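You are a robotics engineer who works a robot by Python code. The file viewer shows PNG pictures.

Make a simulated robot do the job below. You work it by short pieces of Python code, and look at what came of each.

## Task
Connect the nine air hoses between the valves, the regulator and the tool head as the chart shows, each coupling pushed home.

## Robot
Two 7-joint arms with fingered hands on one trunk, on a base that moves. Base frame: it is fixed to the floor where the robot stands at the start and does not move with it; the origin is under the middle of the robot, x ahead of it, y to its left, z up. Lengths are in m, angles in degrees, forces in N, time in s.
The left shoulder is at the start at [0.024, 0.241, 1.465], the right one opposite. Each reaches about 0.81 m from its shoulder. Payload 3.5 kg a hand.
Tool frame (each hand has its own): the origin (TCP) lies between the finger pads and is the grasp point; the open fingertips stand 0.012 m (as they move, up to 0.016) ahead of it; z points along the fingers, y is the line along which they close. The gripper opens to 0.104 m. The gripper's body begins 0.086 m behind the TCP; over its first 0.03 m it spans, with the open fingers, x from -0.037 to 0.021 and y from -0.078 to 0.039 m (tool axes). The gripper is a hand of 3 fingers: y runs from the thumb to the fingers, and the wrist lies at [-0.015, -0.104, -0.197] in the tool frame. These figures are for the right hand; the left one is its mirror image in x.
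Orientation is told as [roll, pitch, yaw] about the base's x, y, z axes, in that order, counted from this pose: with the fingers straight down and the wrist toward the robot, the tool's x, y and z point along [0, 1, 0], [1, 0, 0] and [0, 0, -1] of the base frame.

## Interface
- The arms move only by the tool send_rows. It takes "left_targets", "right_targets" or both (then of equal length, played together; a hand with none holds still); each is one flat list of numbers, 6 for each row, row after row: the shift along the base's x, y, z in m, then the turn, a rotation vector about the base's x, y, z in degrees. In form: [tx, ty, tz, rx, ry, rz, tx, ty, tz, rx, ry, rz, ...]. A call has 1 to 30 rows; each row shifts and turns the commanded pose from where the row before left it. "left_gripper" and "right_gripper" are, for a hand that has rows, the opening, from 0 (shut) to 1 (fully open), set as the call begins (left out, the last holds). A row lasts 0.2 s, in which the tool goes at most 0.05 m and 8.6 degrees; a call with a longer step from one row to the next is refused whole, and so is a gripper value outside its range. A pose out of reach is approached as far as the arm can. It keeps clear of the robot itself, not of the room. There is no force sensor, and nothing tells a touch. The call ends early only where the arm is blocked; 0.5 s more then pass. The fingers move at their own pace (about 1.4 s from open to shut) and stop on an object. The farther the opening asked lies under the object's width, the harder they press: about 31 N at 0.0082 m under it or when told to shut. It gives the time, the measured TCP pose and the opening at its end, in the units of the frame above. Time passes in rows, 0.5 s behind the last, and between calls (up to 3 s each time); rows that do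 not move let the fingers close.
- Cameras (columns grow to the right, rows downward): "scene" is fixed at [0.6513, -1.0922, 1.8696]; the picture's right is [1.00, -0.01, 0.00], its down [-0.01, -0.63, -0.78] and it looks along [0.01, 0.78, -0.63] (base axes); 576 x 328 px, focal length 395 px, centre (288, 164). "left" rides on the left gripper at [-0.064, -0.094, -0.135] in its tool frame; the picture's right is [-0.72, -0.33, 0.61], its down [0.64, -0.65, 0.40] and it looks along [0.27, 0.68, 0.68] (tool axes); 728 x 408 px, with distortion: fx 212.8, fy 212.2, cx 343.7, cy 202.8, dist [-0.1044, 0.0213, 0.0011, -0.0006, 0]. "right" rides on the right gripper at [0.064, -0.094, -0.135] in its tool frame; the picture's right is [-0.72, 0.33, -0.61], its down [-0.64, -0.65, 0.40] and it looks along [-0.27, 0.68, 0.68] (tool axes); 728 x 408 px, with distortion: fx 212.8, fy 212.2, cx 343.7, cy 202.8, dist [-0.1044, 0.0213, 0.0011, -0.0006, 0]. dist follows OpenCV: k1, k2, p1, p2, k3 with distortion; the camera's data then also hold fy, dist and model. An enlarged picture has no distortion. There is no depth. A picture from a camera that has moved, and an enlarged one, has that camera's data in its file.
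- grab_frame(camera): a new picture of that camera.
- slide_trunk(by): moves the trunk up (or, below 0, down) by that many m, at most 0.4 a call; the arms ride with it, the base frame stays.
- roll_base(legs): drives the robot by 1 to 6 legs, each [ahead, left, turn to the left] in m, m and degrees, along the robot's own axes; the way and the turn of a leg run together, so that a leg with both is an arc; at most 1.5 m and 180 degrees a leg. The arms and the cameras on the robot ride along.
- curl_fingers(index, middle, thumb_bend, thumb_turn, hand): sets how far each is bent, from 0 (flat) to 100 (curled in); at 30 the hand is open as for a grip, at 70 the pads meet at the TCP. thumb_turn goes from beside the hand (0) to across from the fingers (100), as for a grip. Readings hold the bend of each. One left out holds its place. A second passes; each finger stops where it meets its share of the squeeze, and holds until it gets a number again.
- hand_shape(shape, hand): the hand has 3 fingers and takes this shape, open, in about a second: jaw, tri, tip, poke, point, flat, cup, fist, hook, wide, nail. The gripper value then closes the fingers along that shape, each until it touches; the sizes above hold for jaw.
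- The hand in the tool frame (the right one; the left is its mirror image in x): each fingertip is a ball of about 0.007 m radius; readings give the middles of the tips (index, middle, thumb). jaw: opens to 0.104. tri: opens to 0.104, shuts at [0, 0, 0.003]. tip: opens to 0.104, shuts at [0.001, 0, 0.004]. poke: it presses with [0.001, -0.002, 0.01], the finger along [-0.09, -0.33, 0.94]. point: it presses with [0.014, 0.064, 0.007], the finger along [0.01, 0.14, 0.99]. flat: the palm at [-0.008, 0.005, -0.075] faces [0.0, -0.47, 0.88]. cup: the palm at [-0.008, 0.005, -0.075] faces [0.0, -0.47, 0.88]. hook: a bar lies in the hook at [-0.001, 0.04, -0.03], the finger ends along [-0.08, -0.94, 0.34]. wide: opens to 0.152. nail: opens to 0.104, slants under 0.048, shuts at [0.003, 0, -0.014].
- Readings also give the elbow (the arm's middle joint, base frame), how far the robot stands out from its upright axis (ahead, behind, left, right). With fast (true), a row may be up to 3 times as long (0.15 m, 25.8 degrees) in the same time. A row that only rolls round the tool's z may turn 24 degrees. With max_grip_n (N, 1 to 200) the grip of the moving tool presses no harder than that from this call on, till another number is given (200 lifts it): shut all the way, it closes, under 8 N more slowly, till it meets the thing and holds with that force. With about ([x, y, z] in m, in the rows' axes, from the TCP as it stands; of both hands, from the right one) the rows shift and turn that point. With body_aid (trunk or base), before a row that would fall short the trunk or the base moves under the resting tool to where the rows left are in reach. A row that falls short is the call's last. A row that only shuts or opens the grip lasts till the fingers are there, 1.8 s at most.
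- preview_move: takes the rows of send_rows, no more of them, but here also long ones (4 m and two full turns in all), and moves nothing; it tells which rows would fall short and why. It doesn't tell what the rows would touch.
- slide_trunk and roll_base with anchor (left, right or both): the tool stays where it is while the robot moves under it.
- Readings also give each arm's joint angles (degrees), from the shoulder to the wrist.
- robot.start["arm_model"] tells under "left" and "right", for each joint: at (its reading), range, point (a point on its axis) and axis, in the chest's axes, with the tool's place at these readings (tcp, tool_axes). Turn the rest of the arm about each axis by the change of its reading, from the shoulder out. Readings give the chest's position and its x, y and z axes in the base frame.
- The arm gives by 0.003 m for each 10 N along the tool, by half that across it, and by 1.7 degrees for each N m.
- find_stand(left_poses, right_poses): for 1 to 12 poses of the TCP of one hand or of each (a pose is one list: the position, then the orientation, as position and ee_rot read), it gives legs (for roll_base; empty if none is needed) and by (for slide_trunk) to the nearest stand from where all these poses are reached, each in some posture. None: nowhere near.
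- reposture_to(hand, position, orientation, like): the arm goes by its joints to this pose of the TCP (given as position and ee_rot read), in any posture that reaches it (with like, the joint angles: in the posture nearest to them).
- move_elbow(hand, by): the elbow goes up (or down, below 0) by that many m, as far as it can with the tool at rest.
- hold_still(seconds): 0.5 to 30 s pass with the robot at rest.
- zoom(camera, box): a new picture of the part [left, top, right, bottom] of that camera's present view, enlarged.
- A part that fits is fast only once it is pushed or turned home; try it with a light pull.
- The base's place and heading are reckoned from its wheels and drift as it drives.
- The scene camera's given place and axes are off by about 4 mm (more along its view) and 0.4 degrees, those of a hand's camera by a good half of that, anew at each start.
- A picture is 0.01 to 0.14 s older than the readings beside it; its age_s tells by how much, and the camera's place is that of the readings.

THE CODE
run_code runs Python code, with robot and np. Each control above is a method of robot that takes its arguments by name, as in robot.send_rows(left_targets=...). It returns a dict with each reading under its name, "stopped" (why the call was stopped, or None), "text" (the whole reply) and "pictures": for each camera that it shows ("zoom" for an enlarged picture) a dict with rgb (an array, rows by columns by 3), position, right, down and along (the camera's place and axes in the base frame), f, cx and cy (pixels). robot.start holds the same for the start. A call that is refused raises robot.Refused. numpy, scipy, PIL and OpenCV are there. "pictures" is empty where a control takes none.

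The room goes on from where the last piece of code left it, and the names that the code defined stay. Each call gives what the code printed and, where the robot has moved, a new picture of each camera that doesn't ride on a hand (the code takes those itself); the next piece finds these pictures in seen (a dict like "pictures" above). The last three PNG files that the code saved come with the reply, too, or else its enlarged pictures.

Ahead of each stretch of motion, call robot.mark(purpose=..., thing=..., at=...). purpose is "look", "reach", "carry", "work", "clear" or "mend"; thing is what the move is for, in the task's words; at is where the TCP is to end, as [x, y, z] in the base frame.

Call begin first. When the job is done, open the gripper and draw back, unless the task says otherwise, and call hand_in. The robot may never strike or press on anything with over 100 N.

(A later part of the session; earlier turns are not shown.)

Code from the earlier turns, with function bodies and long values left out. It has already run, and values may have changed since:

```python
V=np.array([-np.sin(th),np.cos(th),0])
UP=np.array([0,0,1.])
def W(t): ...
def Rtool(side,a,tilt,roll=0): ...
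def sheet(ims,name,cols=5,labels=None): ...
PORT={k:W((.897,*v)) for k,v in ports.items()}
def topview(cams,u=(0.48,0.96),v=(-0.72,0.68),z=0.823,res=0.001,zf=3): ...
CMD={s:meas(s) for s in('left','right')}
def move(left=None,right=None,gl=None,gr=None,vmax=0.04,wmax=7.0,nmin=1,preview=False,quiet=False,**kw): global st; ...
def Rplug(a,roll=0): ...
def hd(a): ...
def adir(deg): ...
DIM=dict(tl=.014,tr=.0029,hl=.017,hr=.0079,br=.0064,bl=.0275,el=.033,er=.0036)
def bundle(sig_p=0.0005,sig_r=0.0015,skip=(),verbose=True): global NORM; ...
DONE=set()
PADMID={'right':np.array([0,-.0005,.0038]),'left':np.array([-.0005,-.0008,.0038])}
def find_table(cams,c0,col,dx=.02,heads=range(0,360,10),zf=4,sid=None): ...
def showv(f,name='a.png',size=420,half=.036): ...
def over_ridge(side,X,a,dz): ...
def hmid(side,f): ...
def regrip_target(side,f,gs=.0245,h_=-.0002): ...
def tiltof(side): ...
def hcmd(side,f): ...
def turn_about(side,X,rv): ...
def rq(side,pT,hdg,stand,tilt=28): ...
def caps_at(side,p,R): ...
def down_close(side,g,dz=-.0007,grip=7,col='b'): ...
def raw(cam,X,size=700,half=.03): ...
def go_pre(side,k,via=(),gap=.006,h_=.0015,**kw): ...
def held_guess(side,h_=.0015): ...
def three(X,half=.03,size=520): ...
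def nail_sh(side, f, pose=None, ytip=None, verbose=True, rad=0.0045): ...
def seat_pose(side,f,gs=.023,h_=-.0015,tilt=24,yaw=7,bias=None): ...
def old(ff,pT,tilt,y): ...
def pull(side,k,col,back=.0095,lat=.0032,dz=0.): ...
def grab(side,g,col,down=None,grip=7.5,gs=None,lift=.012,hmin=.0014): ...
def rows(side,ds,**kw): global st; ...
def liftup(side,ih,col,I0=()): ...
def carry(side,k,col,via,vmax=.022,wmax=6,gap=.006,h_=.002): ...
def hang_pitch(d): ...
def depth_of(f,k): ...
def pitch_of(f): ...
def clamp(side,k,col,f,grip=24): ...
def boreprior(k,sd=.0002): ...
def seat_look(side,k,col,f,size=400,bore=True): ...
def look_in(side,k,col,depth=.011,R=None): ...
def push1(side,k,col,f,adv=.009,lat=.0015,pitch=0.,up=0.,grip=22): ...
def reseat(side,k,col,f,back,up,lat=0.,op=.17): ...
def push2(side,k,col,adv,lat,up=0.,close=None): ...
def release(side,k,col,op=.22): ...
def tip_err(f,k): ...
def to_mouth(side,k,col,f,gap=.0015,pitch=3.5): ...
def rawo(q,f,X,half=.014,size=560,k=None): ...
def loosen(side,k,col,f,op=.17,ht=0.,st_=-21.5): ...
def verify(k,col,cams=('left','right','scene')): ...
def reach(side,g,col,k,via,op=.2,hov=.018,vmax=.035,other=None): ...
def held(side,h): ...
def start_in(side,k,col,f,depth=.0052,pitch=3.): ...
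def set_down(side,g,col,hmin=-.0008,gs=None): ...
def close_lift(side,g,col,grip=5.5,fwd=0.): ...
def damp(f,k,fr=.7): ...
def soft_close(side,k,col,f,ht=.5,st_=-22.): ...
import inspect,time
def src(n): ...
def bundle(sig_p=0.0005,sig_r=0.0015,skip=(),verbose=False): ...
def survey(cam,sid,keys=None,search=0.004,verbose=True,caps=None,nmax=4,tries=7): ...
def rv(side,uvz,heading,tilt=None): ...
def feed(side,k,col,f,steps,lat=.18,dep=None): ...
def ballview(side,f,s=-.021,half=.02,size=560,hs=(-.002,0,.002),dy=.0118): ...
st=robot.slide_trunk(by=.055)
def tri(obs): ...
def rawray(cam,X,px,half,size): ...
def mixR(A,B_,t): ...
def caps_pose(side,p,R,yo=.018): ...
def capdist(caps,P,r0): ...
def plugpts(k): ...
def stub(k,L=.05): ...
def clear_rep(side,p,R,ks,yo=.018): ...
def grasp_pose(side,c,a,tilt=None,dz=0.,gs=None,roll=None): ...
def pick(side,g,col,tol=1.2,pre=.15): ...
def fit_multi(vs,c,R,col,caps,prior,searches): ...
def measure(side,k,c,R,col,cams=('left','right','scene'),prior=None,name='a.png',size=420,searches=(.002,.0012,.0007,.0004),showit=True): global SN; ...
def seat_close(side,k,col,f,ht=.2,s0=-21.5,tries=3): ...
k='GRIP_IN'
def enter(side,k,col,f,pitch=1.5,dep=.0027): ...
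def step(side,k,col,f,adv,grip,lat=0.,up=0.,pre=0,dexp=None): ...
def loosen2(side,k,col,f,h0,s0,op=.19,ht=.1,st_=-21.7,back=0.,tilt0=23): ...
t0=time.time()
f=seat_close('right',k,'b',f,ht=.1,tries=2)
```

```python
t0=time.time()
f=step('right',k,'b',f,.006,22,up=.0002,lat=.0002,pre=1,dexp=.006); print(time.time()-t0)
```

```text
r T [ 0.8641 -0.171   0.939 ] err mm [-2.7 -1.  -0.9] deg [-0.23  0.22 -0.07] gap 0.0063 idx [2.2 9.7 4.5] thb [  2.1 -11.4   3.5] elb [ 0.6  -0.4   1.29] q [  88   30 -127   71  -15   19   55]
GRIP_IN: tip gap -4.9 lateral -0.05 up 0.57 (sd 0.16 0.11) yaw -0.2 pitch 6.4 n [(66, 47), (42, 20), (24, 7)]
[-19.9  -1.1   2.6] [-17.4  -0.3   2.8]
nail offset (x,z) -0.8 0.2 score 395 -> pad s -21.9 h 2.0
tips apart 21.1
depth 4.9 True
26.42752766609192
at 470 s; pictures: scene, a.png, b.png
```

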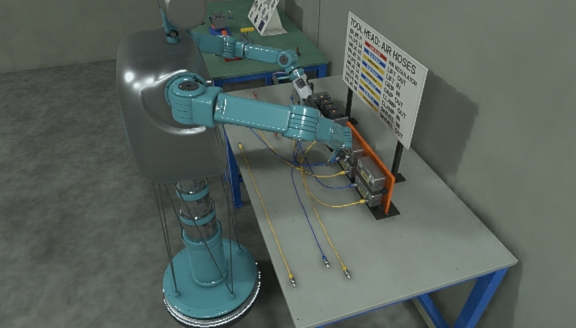

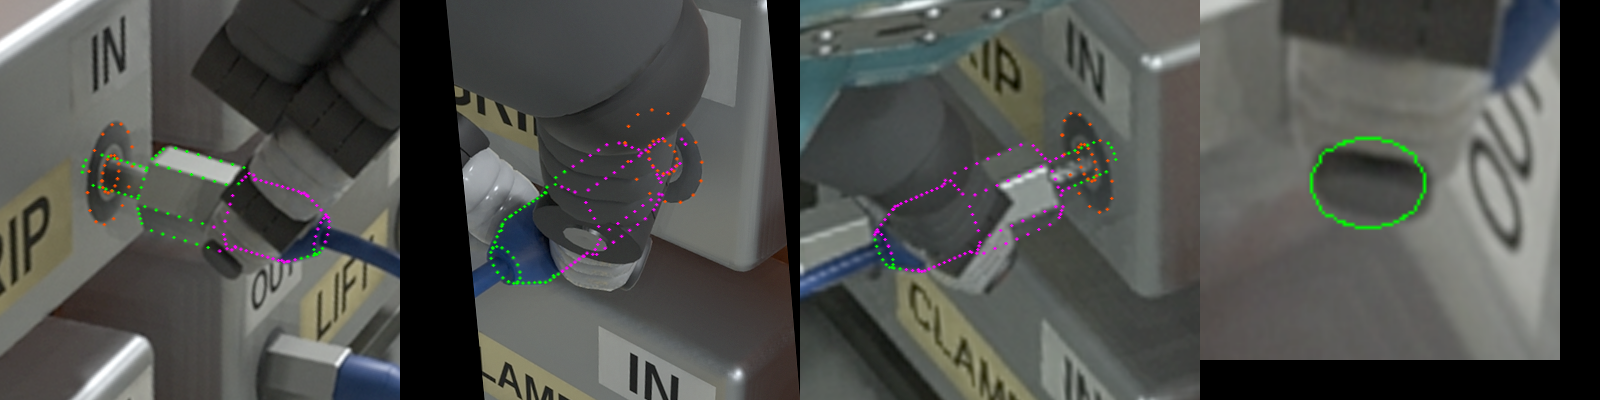

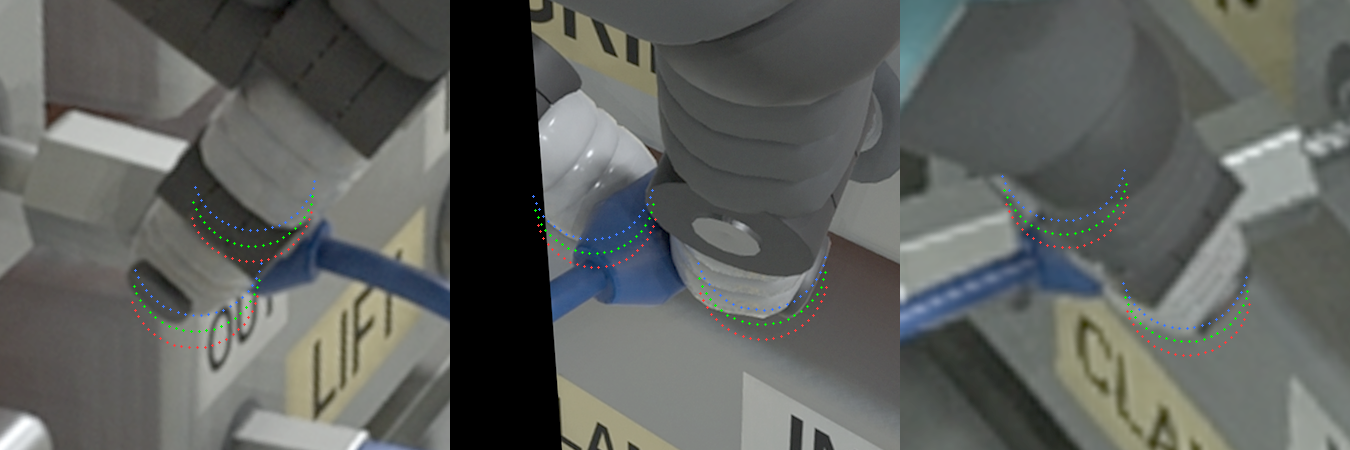

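```python
t0=time.time()
f=reseat('right',k,'b',f,back=.006,up=-.001,lat=.0003,op=.165)
print(time.time()-t0); sheet(ballview('right',f,size=450,half=.025,s=-.0215,dy=.016),'b.png',3)
```

```text
r T [ 0.8618 -0.1696  0.9402] err mm [ 1.  -0.   1.3] deg [-0.08 -0.17 -0.07] gap 0.0184 idx [-0.8 16.1  4.4] thb [  1.1 -17.3   2.8] elb [ 0.61 -0.4   1.29] q [  88   30 -127   73  -15   17   55]
GRIP_IN: tip gap -3.4 lateral -0.15 up 0.48 (sd 0.14 0.10) yaw -0.9 pitch 5.7 n [(65, 45), (55, 40), (30, 11)]
[-20.7  -1.2   3.7] [-22.   -0.3   2. ]
nail offset (x,z) -0.4 0.8 score 371 -> pad s -23.8 h 2.4
25.041247129440308
at 472 s; pictures: scene, a.png, b.png
```

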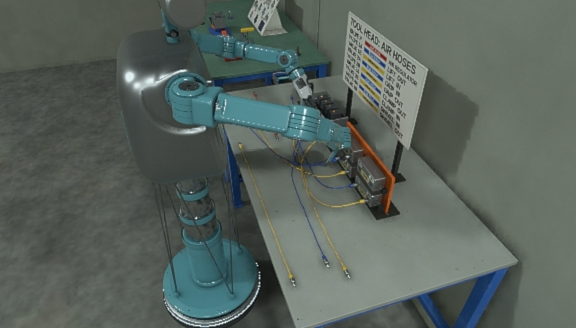

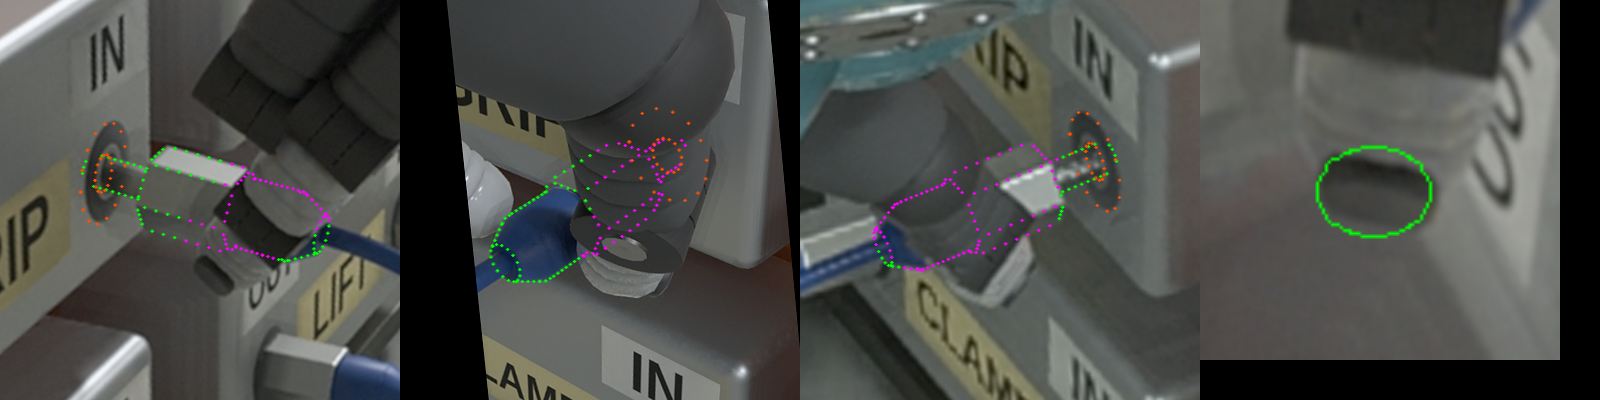

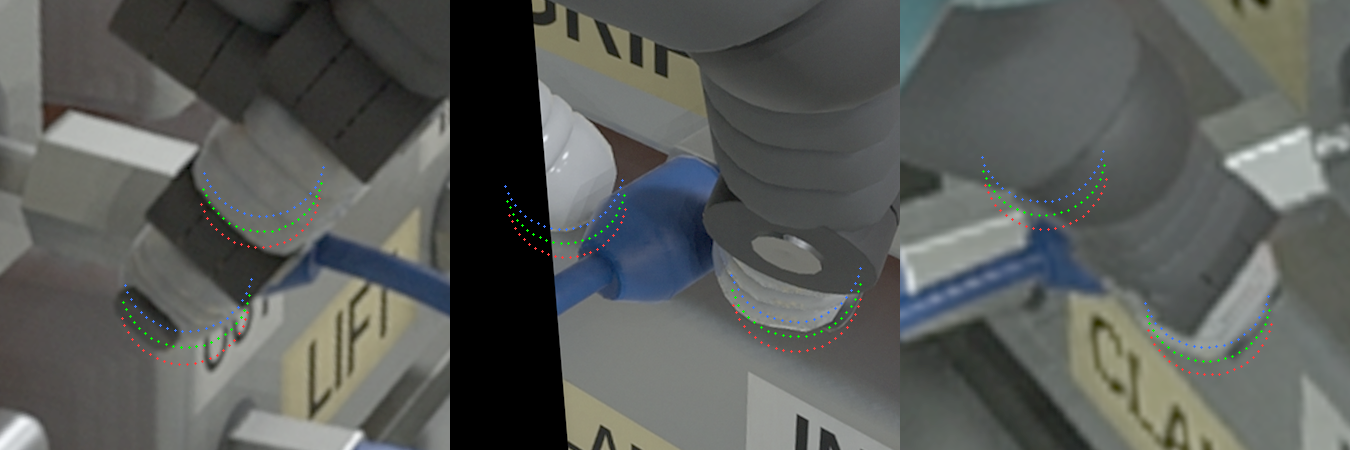

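```python
def bv(side,f,name='b.png',s=-.0215):
    ft=np.array(st[side+'_fingertips']); gp=st[side+'_finger_gap']
    dy=.5*(.5*(ft[0,1]-ft[2,1])+(gp+.0152)/2) if gp>.0135 else max(.0118,.5*(ft[0,1]-ft[2,1]))
    ims=ballview(side,f,size=450,half=.025,s=s,dy=dy); print('dy %.1f'%(dy*1000))
    if name: sheet(ims,name,3)
    return ims
t0=time.time()
rows('right',[-UP*.0021+V*.0002])
f=seat_look('right',k,'b',f); bv('right',f); print(time.time()-t0)
```

```text
r T [ 0.8628 -0.1688  0.9361] err mm [ 2.   0.6 -0.7] deg [-0.08 -0.17 -0.07] gap 0.0184 idx [-0.8 16.1  4.4] thb [  1.1 -17.3   2.8] elb [ 0.6  -0.4   1.29] q [  88   30 -127   72  -15   17   55]
GRIP_IN: tip gap -3.6 lateral -0.07 up 0.46 (sd 0.15 0.10) yaw -0.2 pitch 5.6 n [(56, 40), (52, 42), (17, 10)]
[-20.6   0.7  -1.2] [-22.3   0.2  -0.1]
nail offset (x,z) -0.2 -2.0 score 353 -> pad s -24.4 h 0.6
dy 16.8
21.534785509109497
at 472 s; pictures: scene, a.png, b.png
```

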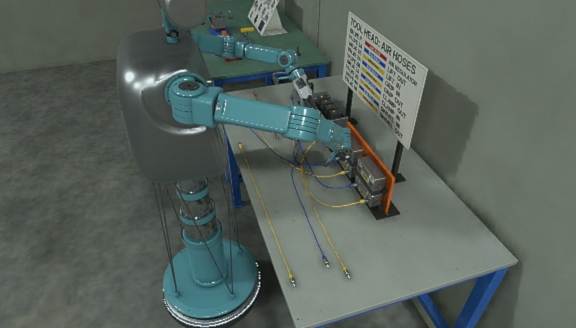

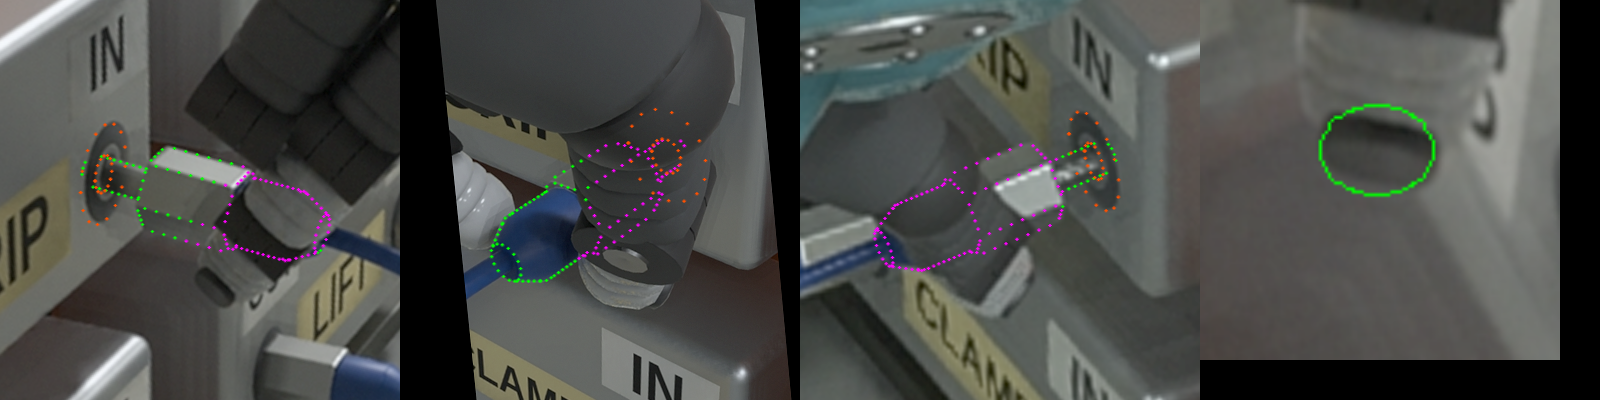

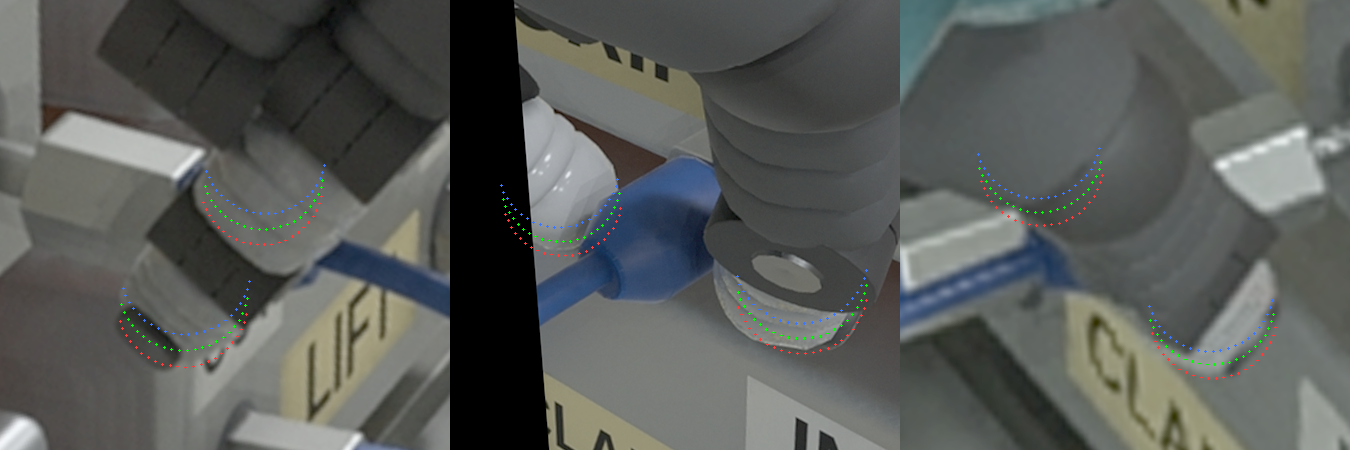

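```python
rows('right',[np.zeros(3)]*3,right_gripper=0.,max_grip_n=6.5); f=seat_look('right',k,'b',f); _=bv('right',f)
```

```text
r T [ 0.8629 -0.1687  0.9364] err mm [ 2.1  0.7 -0.4] deg [-0.08 -0.17 -0.07] gap 0.009 idx [ 0.9 10.4  4. ] thb [ -0.2 -13.6   3.6] elb [ 0.6  -0.4   1.29] q [  88   30 -127   72  -15   17   55]
GRIP_IN: tip gap -3.5 lateral -0.05 up 0.46 (sd 0.14 0.10) yaw 1.3 pitch 5.4 n [(55, 42), (45, 35), (18, 11)]
[-20.4   1.6  -1. ] [-22.3   1.1  -0.3]
nail offset (x,z) -0.2 -2.6 score 394 -> pad s -23.2 h 1.2
dy 12.0
at 474 s; pictures: scene, a.png, b.png
```

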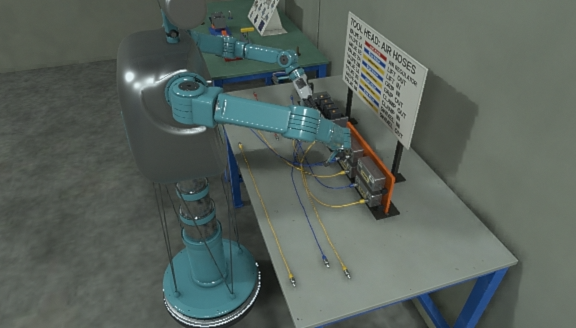

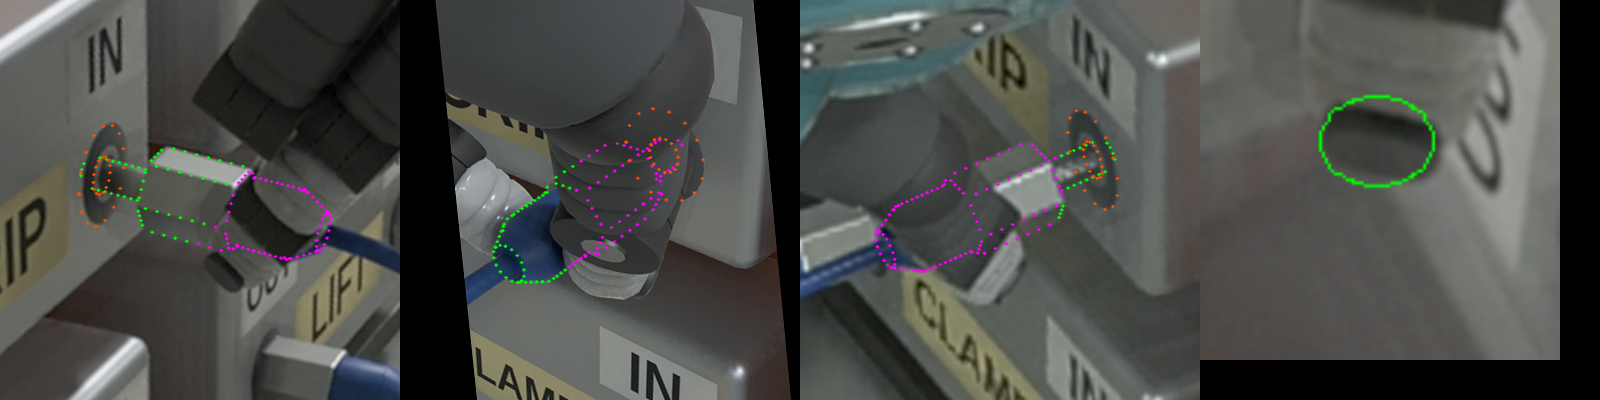

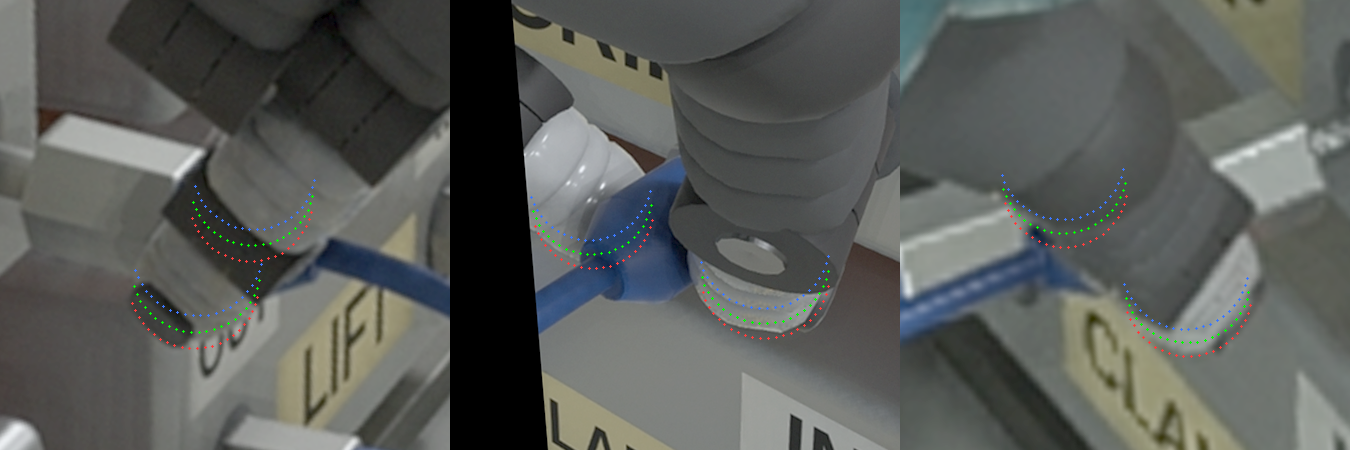

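```python
t0=time.time()
f=push1('right',k,'b',f,adv=.0085,lat=.0008,pitch=.8); print(depth_of(f,k),held('right',None),time.time()-t0); _=bv('right',f)
```

```text
r T [ 0.8668 -0.1686  0.9403] err mm [-2.6  0.8  0.4] deg [ 0.04  0.35 -0.  ] gap 0.0079 idx [0.4 7.2 4. ] thb [  2.6 -12.2   2.2] elb [ 0.61 -0.39  1.29] q [  89   27 -129   66  -13   24   59]
GRIP_IN: tip gap -7.3 lateral -0.38 up 0.31 (sd 0.21 0.13) yaw -0.3 pitch 0.9 n [(68, 37), (38, 28), (27, 8)]
[-20.6   2.1  -1. ] [-17.6   0.5  -0.1]
nail offset (x,z) -1.0 0.4 score 378 -> pad s -21.0 h 0.0
tips apart 19.6
0.007307860845461885 True 27.64275097846985
dy 11.8
at 475 s; pictures: scene, a.png, b.png
```

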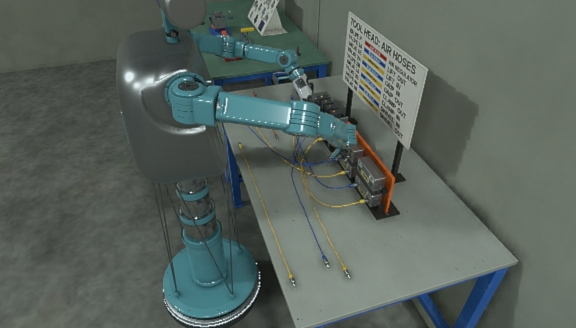

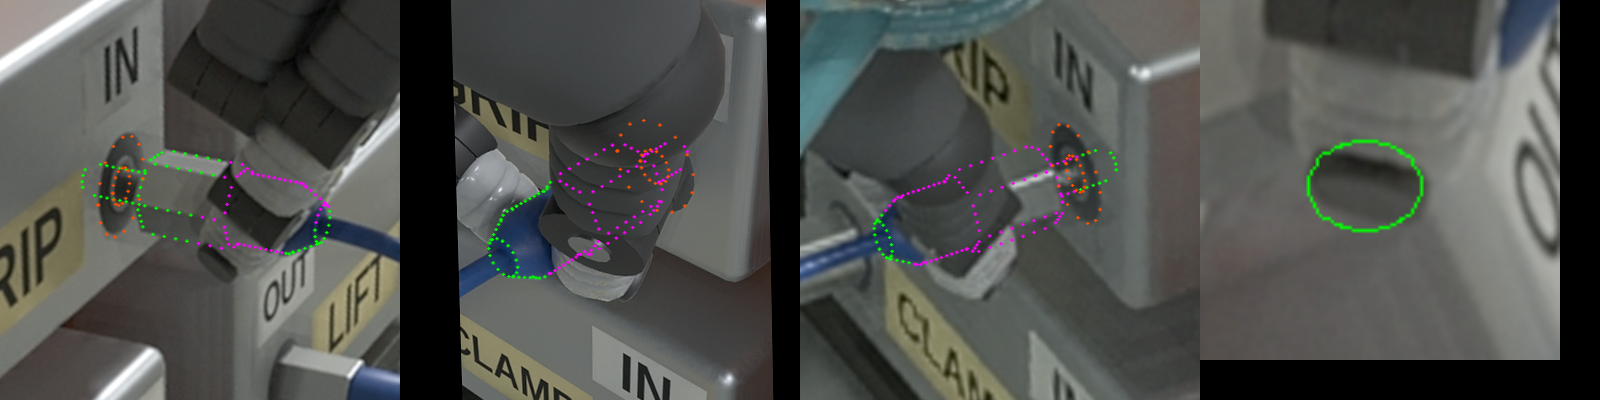

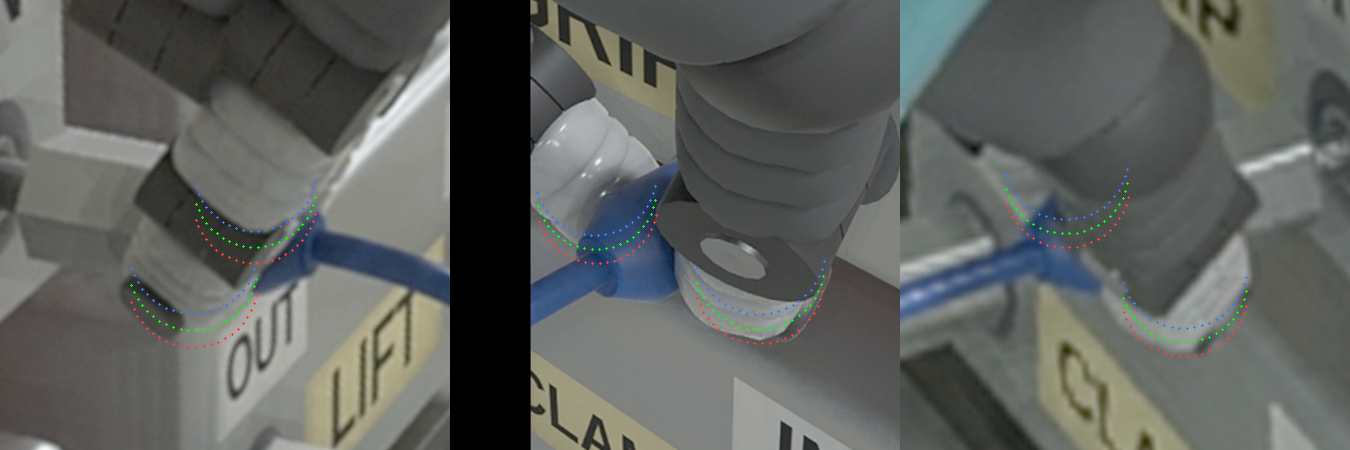

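```python
def home(side,k,col,f,lat=.0015,up=0.,tgt=1.5):
    adv=(tgt-(hcmd(side,f)[0]+depth_of(f,k)*1000))/1000; print('adv %.1f'%(adv*1000))
    f=push2(side,k,col,float(np.clip(adv,.001,.0145)),lat,up); print('depth %.1f'%(depth_of(f,k)*1000)); return f
t0=time.time()
f=home('right',k,'b',f); _=bv('right',f); print(time.time()-t0)
```

```text
adv 11.8
r T [ 0.8708 -0.1674  0.9401] err mm [-10.3   3.5   0.2] deg [0.1  0.66 0.4 ] gap 0.0076 idx [1.5 8.7 4. ] thb [  4.7 -12.2   3.2] elb [ 0.61 -0.38  1.29] q [  88   26 -128   62  -13   27   59]
GRIP_IN: tip gap -9.6 lateral -0.48 up 0.47 (sd 0.22 0.14) yaw -1.8 pitch 2.0 n [(68, 42), (37, 22), (25, 13)]
[-18.9   3.6  -0.6] [-8.1 -1.5  0. ]
nail offset (x,z) -1.0 -0.4 score 371 -> pad s -20.4 h 1.1
depth 9.6
dy 11.8
29.050994157791138
at 476 s; pictures: scene, a.png, b.png
```

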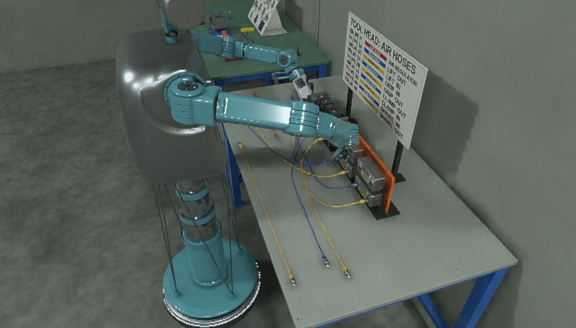

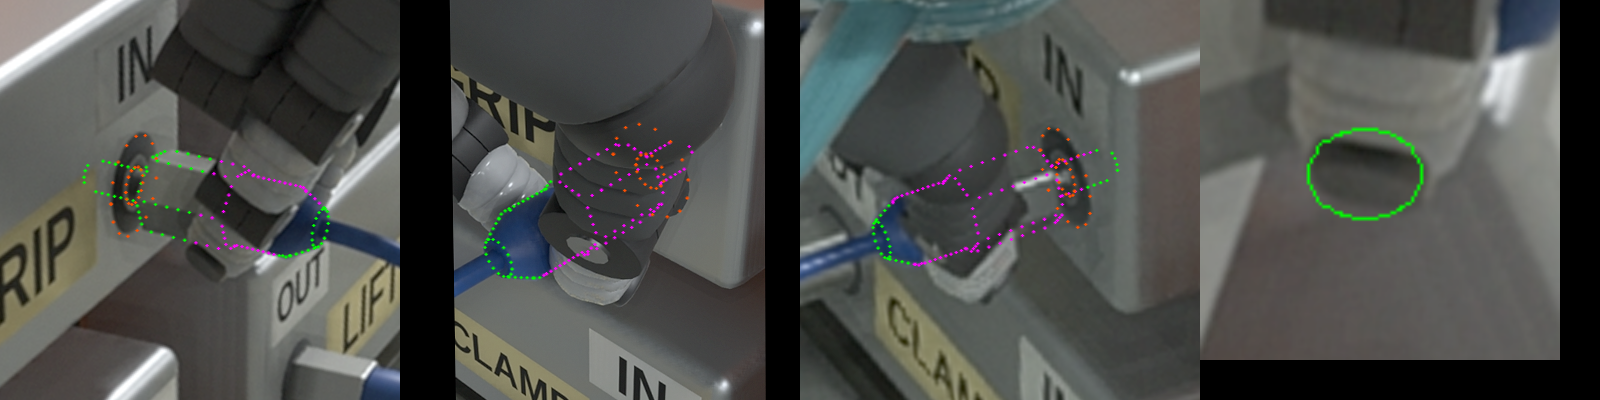

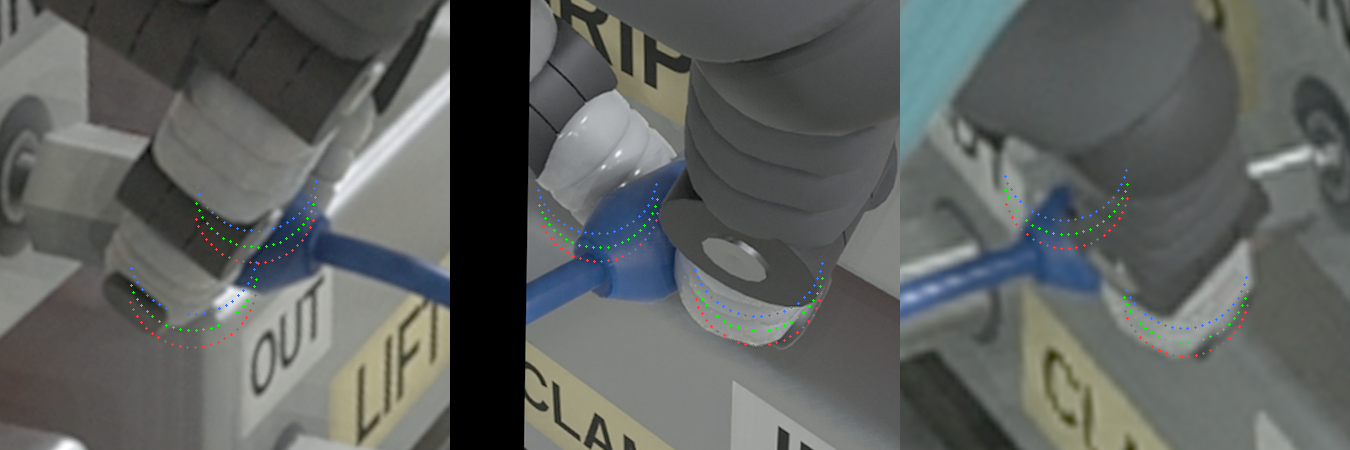

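```python
t0=time.time()
rows('right',[-V*.0014+UP*.0003-NORM*.0004]*2)
f=look_in('right',k,'b',.012); _=bv('right',f); print(time.time()-t0)
```

```text
r T [ 0.8762 -0.1692  0.94  ] err mm [-4.2  4.6 -0.5] deg [0.11 0.56 0.4 ] gap 0.0076 idx [1.5 8.7 4. ] thb [  3.7 -11.9   1.6] elb [ 0.61 -0.38  1.29] q [  88   26 -128   62  -13   27   59]
GRIP_IN: tip gap -14.2 lateral 0.03 up 0.19 (sd 0.24 0.16) yaw 0.4 pitch 0.6 n [(68, 40), (40, 18), (28, 20)]
[-18.    1.   -0.6] [-13.5  -3.8   0.4]
nail offset (x,z) 0.0 -0.8 score 422 -> pad s -20.0 h 0.4
dy 11.8
31.266680240631104
at 477 s; pictures: scene, a.png, b.png
```

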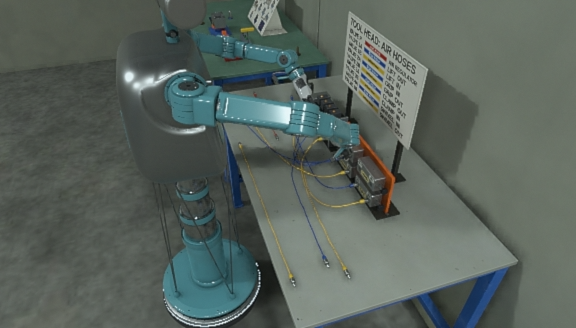

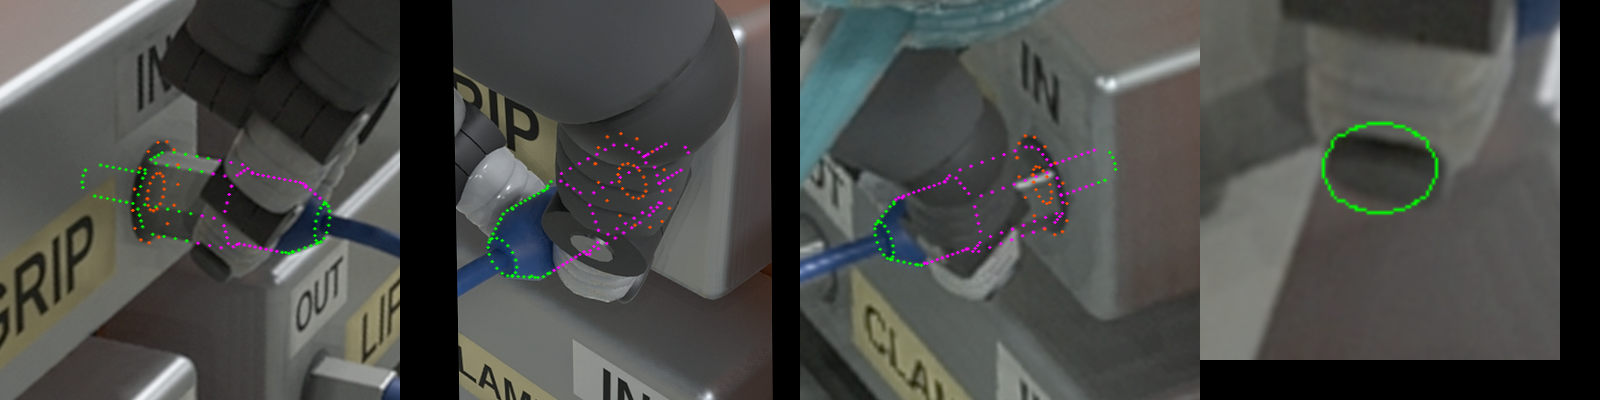

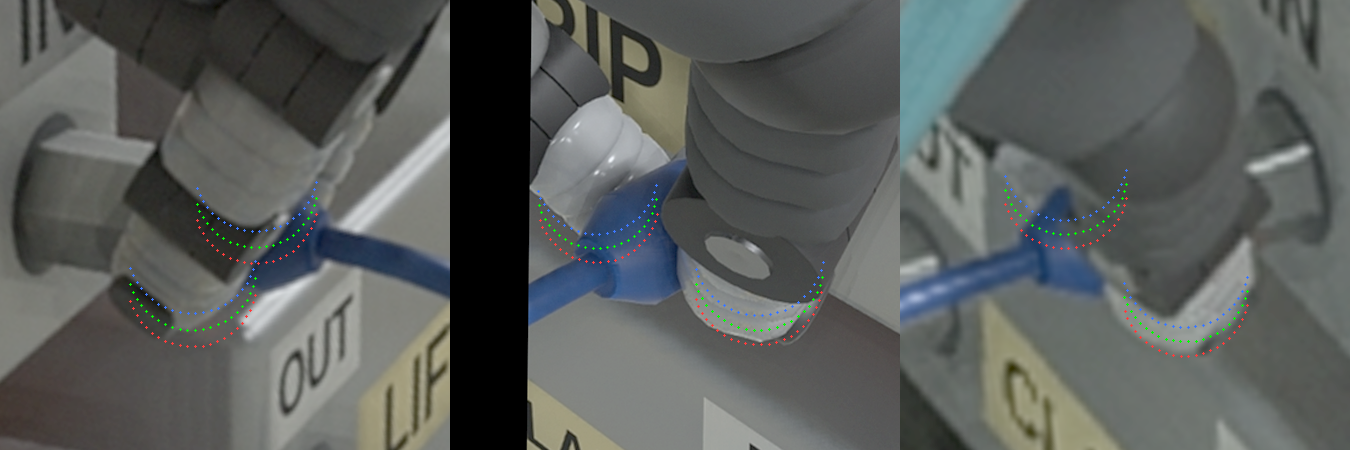

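```python
def finish(side,k,col,f):
    a=hcmd(side,f); m=1 if side=='right' else -1
    back=(a[0]+24.5)/1000; lat=-a[1]*m/1000
    f=pull(side,k,col,back=float(np.clip(back,.004,.014)),lat=lat); d=depth_of(f,k)*1000; print('after pull %.1f'%d)
    if d<12.9: return f,None
    DONE.add(k); return f,release(side,k,col)
t0=time.time()
f,w=finish('right',k,'b',f)
if w:
    move(right=w,vmax=.02)
    ims=topview(['scene','right'],u=(0.48,0.92),v=(-0.68,0.68),zf=2); sheet(ims,'b.png',1)
print(time.time()-t0)
```

```text
r T [ 0.8713 -0.1705  0.9398] err mm [ 1.9 -0.6 -0.7] deg [-0.13  0.03 -0.3 ] gap 0.0084 idx [0.9 8.6 3.9] thb [ -1.3 -12.7   1.8] elb [ 0.61 -0.39  1.29] q [  89   27 -129   66  -13   24   59]
GRIP_IN: tip gap -14.0 lateral 0.03 up 0.23 (sd 0.26 0.18) yaw 1.5 pitch -0.8 n [(60, 33), (44, 29), (22, 7)]
[-22.6   0.3  -2.2] [-24.2   0.7  -0.4]
nail offset (x,z) -1.6 -0.2 score 392 -> pad s -22.5 h -0.7
after pull 14.0
r T [ 0.8563 -0.1705  0.9689] err mm [ 0.9 -0.7  0.4] deg [-0.1  -0.4  -0.17] gap 0.0228 idx [-0.3 17.4  4.3] thb [ -0.2 -20.2   3.3] elb [ 0.61 -0.4   1.33] q [  98   29 -136   79  -13   13   68]
42.156691551208496
at 481 s; pictures: scene, a.png, b.png
```

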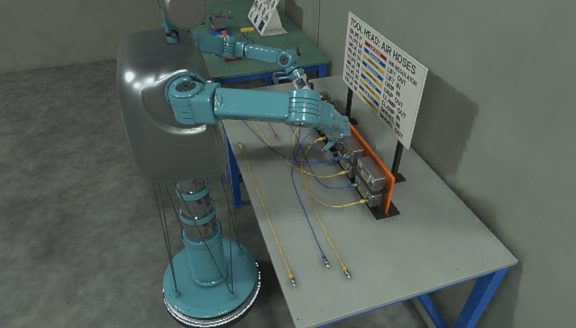

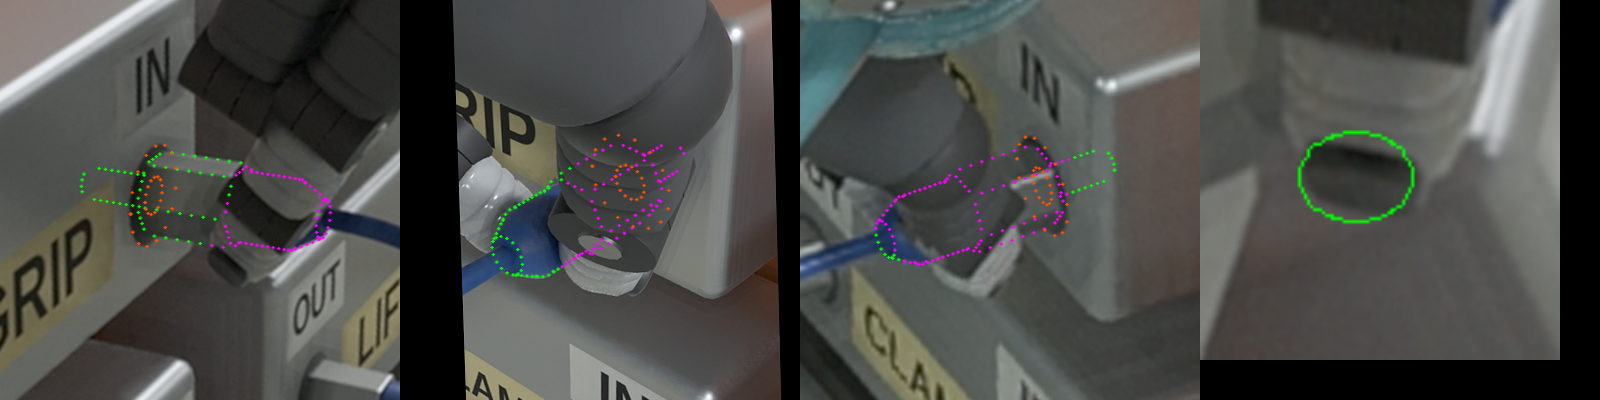

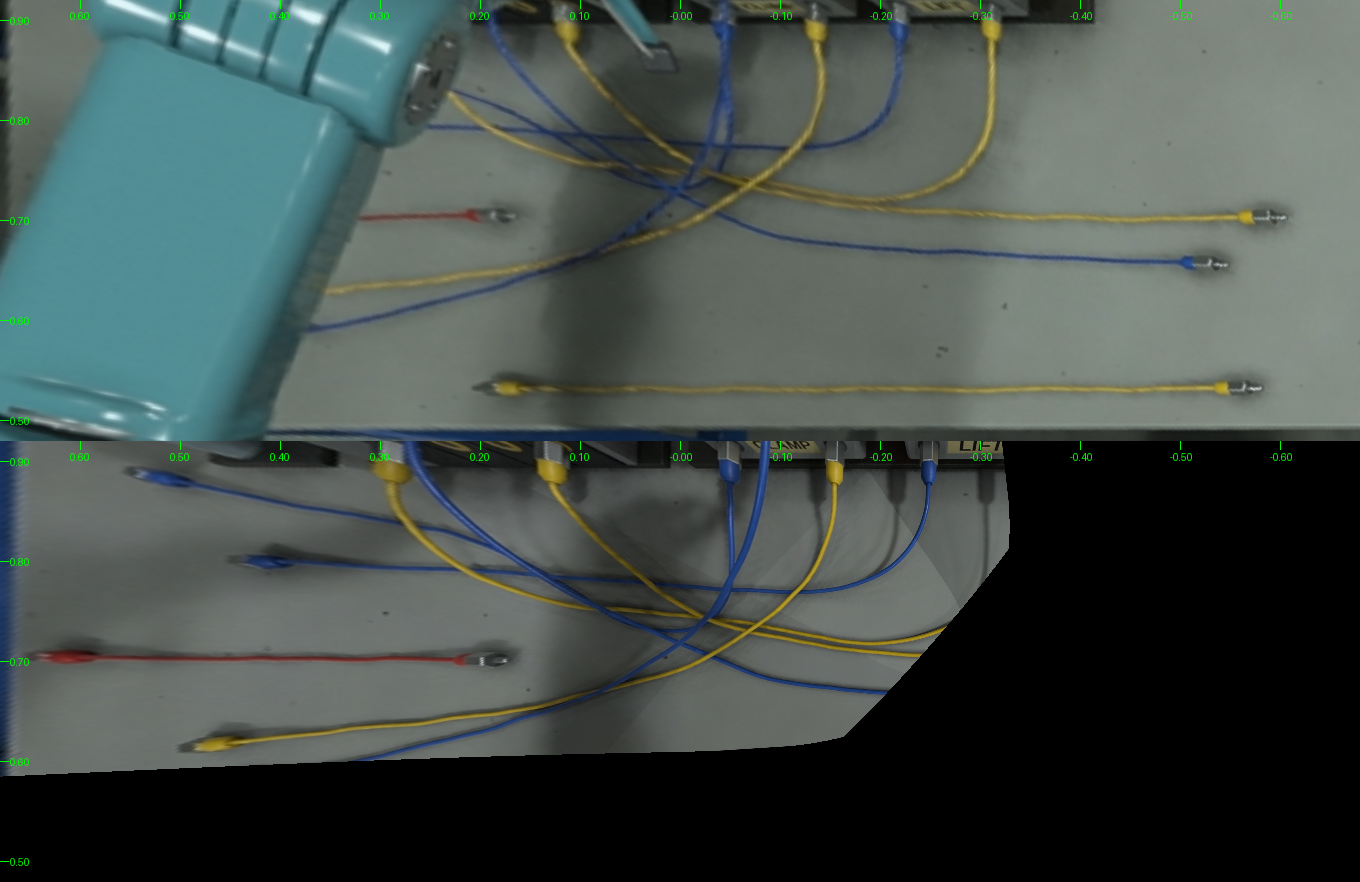

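```python
g=find_table(['scene'],W((.703,-.566,.8277)),'y',dx=.012,heads=range(250,291,10),zf=6); showv(g,'a.png',size=400)
TILT=50; YAWOFF=0; GS=.022; k='SWIVEL_OUT'
pg,Rg=grasp_pose('right',g['c'],g['R'][:,0])
via=[rv('right',(.80,-.30,.965),-22,32),rv('right',(.72,-.51,.90),-75,47)]
move(right=via+[(pg+UP*.032,Rg),(pg+UP*.018,Rg),(pg,Rg)],preview=True)
```

```text
coarse 12.9 c [ 0.7019 -0.5921  0.8265] head -89.3 pitch -0.7 roll -1.7 n [(126, 85)] sd [0.11 0.3  0.4 ]
15 rows; every row is in reach
right fingertips at the last pose, as now bent (base frame): [[0.857, -0.331, 0.829], [0.825, -0.306, 0.868], [0.821, -0.342, 0.829]]
at 481 s; pictures: scene, a.png
```

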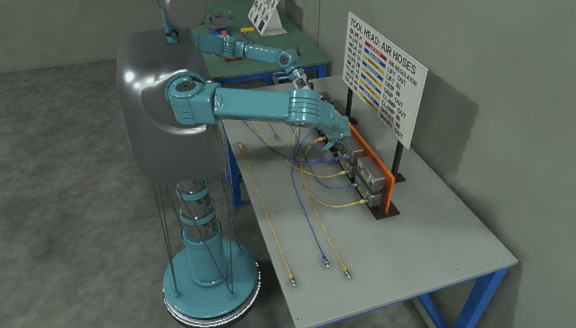

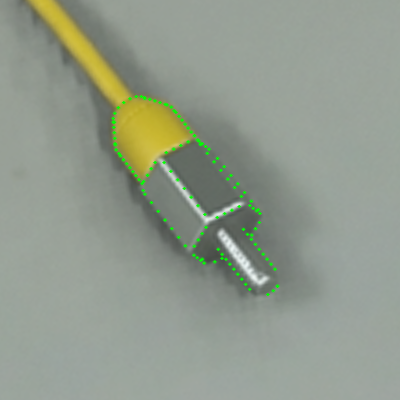

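```python
t0=time.time()
g=reach('right',g,'y',k,via,op=.21,vmax=.04); print(time.time()-t0)
```

```text
r T [ 0.7049 -0.5667  0.8472] err mm [ 3.   0.2 -2. ] deg [-0.1  -0.2   0.07] gap 0.0228 idx [-0.3 17.4  4.3] thb [ -0.2 -20.2   3.3] elb [ 0.48 -0.52  1.22] q [  60   59 -119   87   -6  -66   80]
c [ 0.7015 -0.5933  0.8269] head -90.6 pitch 2.6 roll 1.5 n [(98, 35), (89, 35), (116, 43)] sd [0.08 0.09 0.12] [array([-22.8,  20.7,  19.2]), array([-22.7, -17. ,  19. ])]
[-22.3  -0.2  21.1] [-22.9   2.7  18.9]
13.6011381149292
at 484 s; pictures: scene, a.png
```

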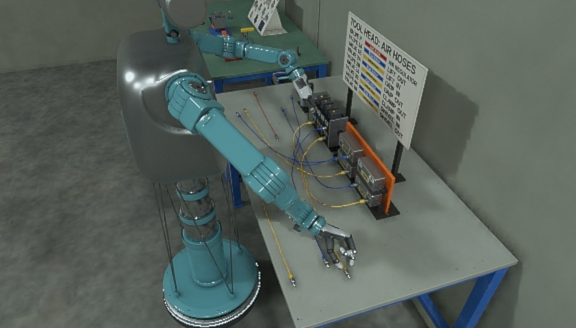

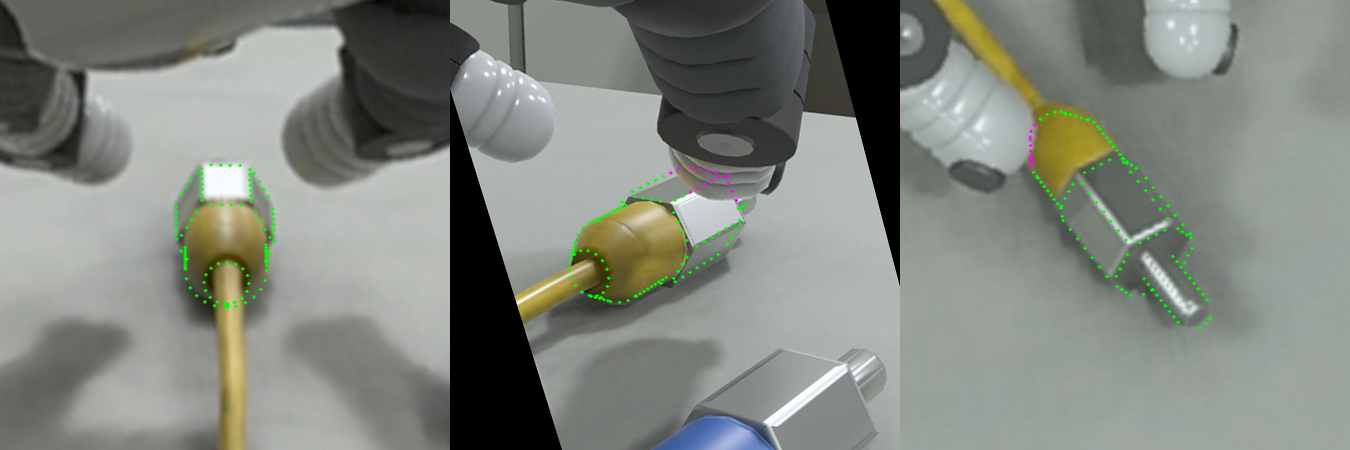

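```python
t0=time.time()
h,ok=pick('right',g,'y',pre=.165); print(ok,time.time()-t0); _=bv('right',h,s=-.022)
```

```text
shift [ -2.8  -1.7 -19.7]
r T [ 0.7008 -0.5685  0.8295] err mm [1.5 0.1 0. ] deg [-0.2  -0.2   0.13] gap 0.0228 idx [-0.3 17.4  4.3] thb [ -0.7 -20.1   3.4] elb [ 0.48 -0.51  1.21] q [  57   56 -118   83   -6  -66   82]
c [ 0.7013 -0.593   0.8278] head -90.8 pitch 0.3 roll -2.0 n [(99, 37), (74, 42), (127, 55)] sd [0.08 0.07 0.09] [array([-21.2,  16.6,  -0.3]), array([-21.4, -20.9,  -0.2])]
open [-21.2  -2.8  -0.3] [-21.7  -1.3  -0.6]
trim [ 1.4 -0.   0. ]
r T [ 0.7007 -0.5698  0.8287] err mm [ 0.  -1.2 -0.8] deg [-0.3  -0.3  -0.07] gap 0.017 idx [ 1.2 11.1  3. ] thb [ -0.9 -12.1   1.5] elb [ 0.48 -0.51  1.21] q [  57   56 -118   82   -6  -66   82]
r T [ 0.7007 -0.5694  0.829 ] err mm [-0.  -0.7 -1. ] deg [-0.2  -0.3   0.03] gap 0.0162 idx [ 0.8 12.1  2.2] thb [ -0.1 -13.1   1.6] elb [ 0.48 -0.51  1.21] q [  57   56 -118   82   -6  -66   82]
r T [ 0.7014 -0.5698  0.8444] err mm [ 0.7 -1.1 -1.6] deg [-0.1  -0.2   0.03] gap 0.0131 idx [ 1.6 11.7  4.1] thb [  0.2 -13.5   1.9] elb [ 0.47 -0.52  1.22] q [  59   59 -118   86   -6  -67   80]
c [ 0.698  -0.5931  0.8413] head -95.5 pitch 2.4 roll -11.2 n [(67, 14), (49, 22), (117, 33)] sd [0.1  0.1  0.17] [array([-22.5,  13. ,   0.4]), array([-21. , -12.2,   2.3])]
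[-20.6   0.9   1.5]
tips apart 25.3
True 34.21102023124695
dy 12.6
at 489 s; pictures: scene, a.png, b.png
```

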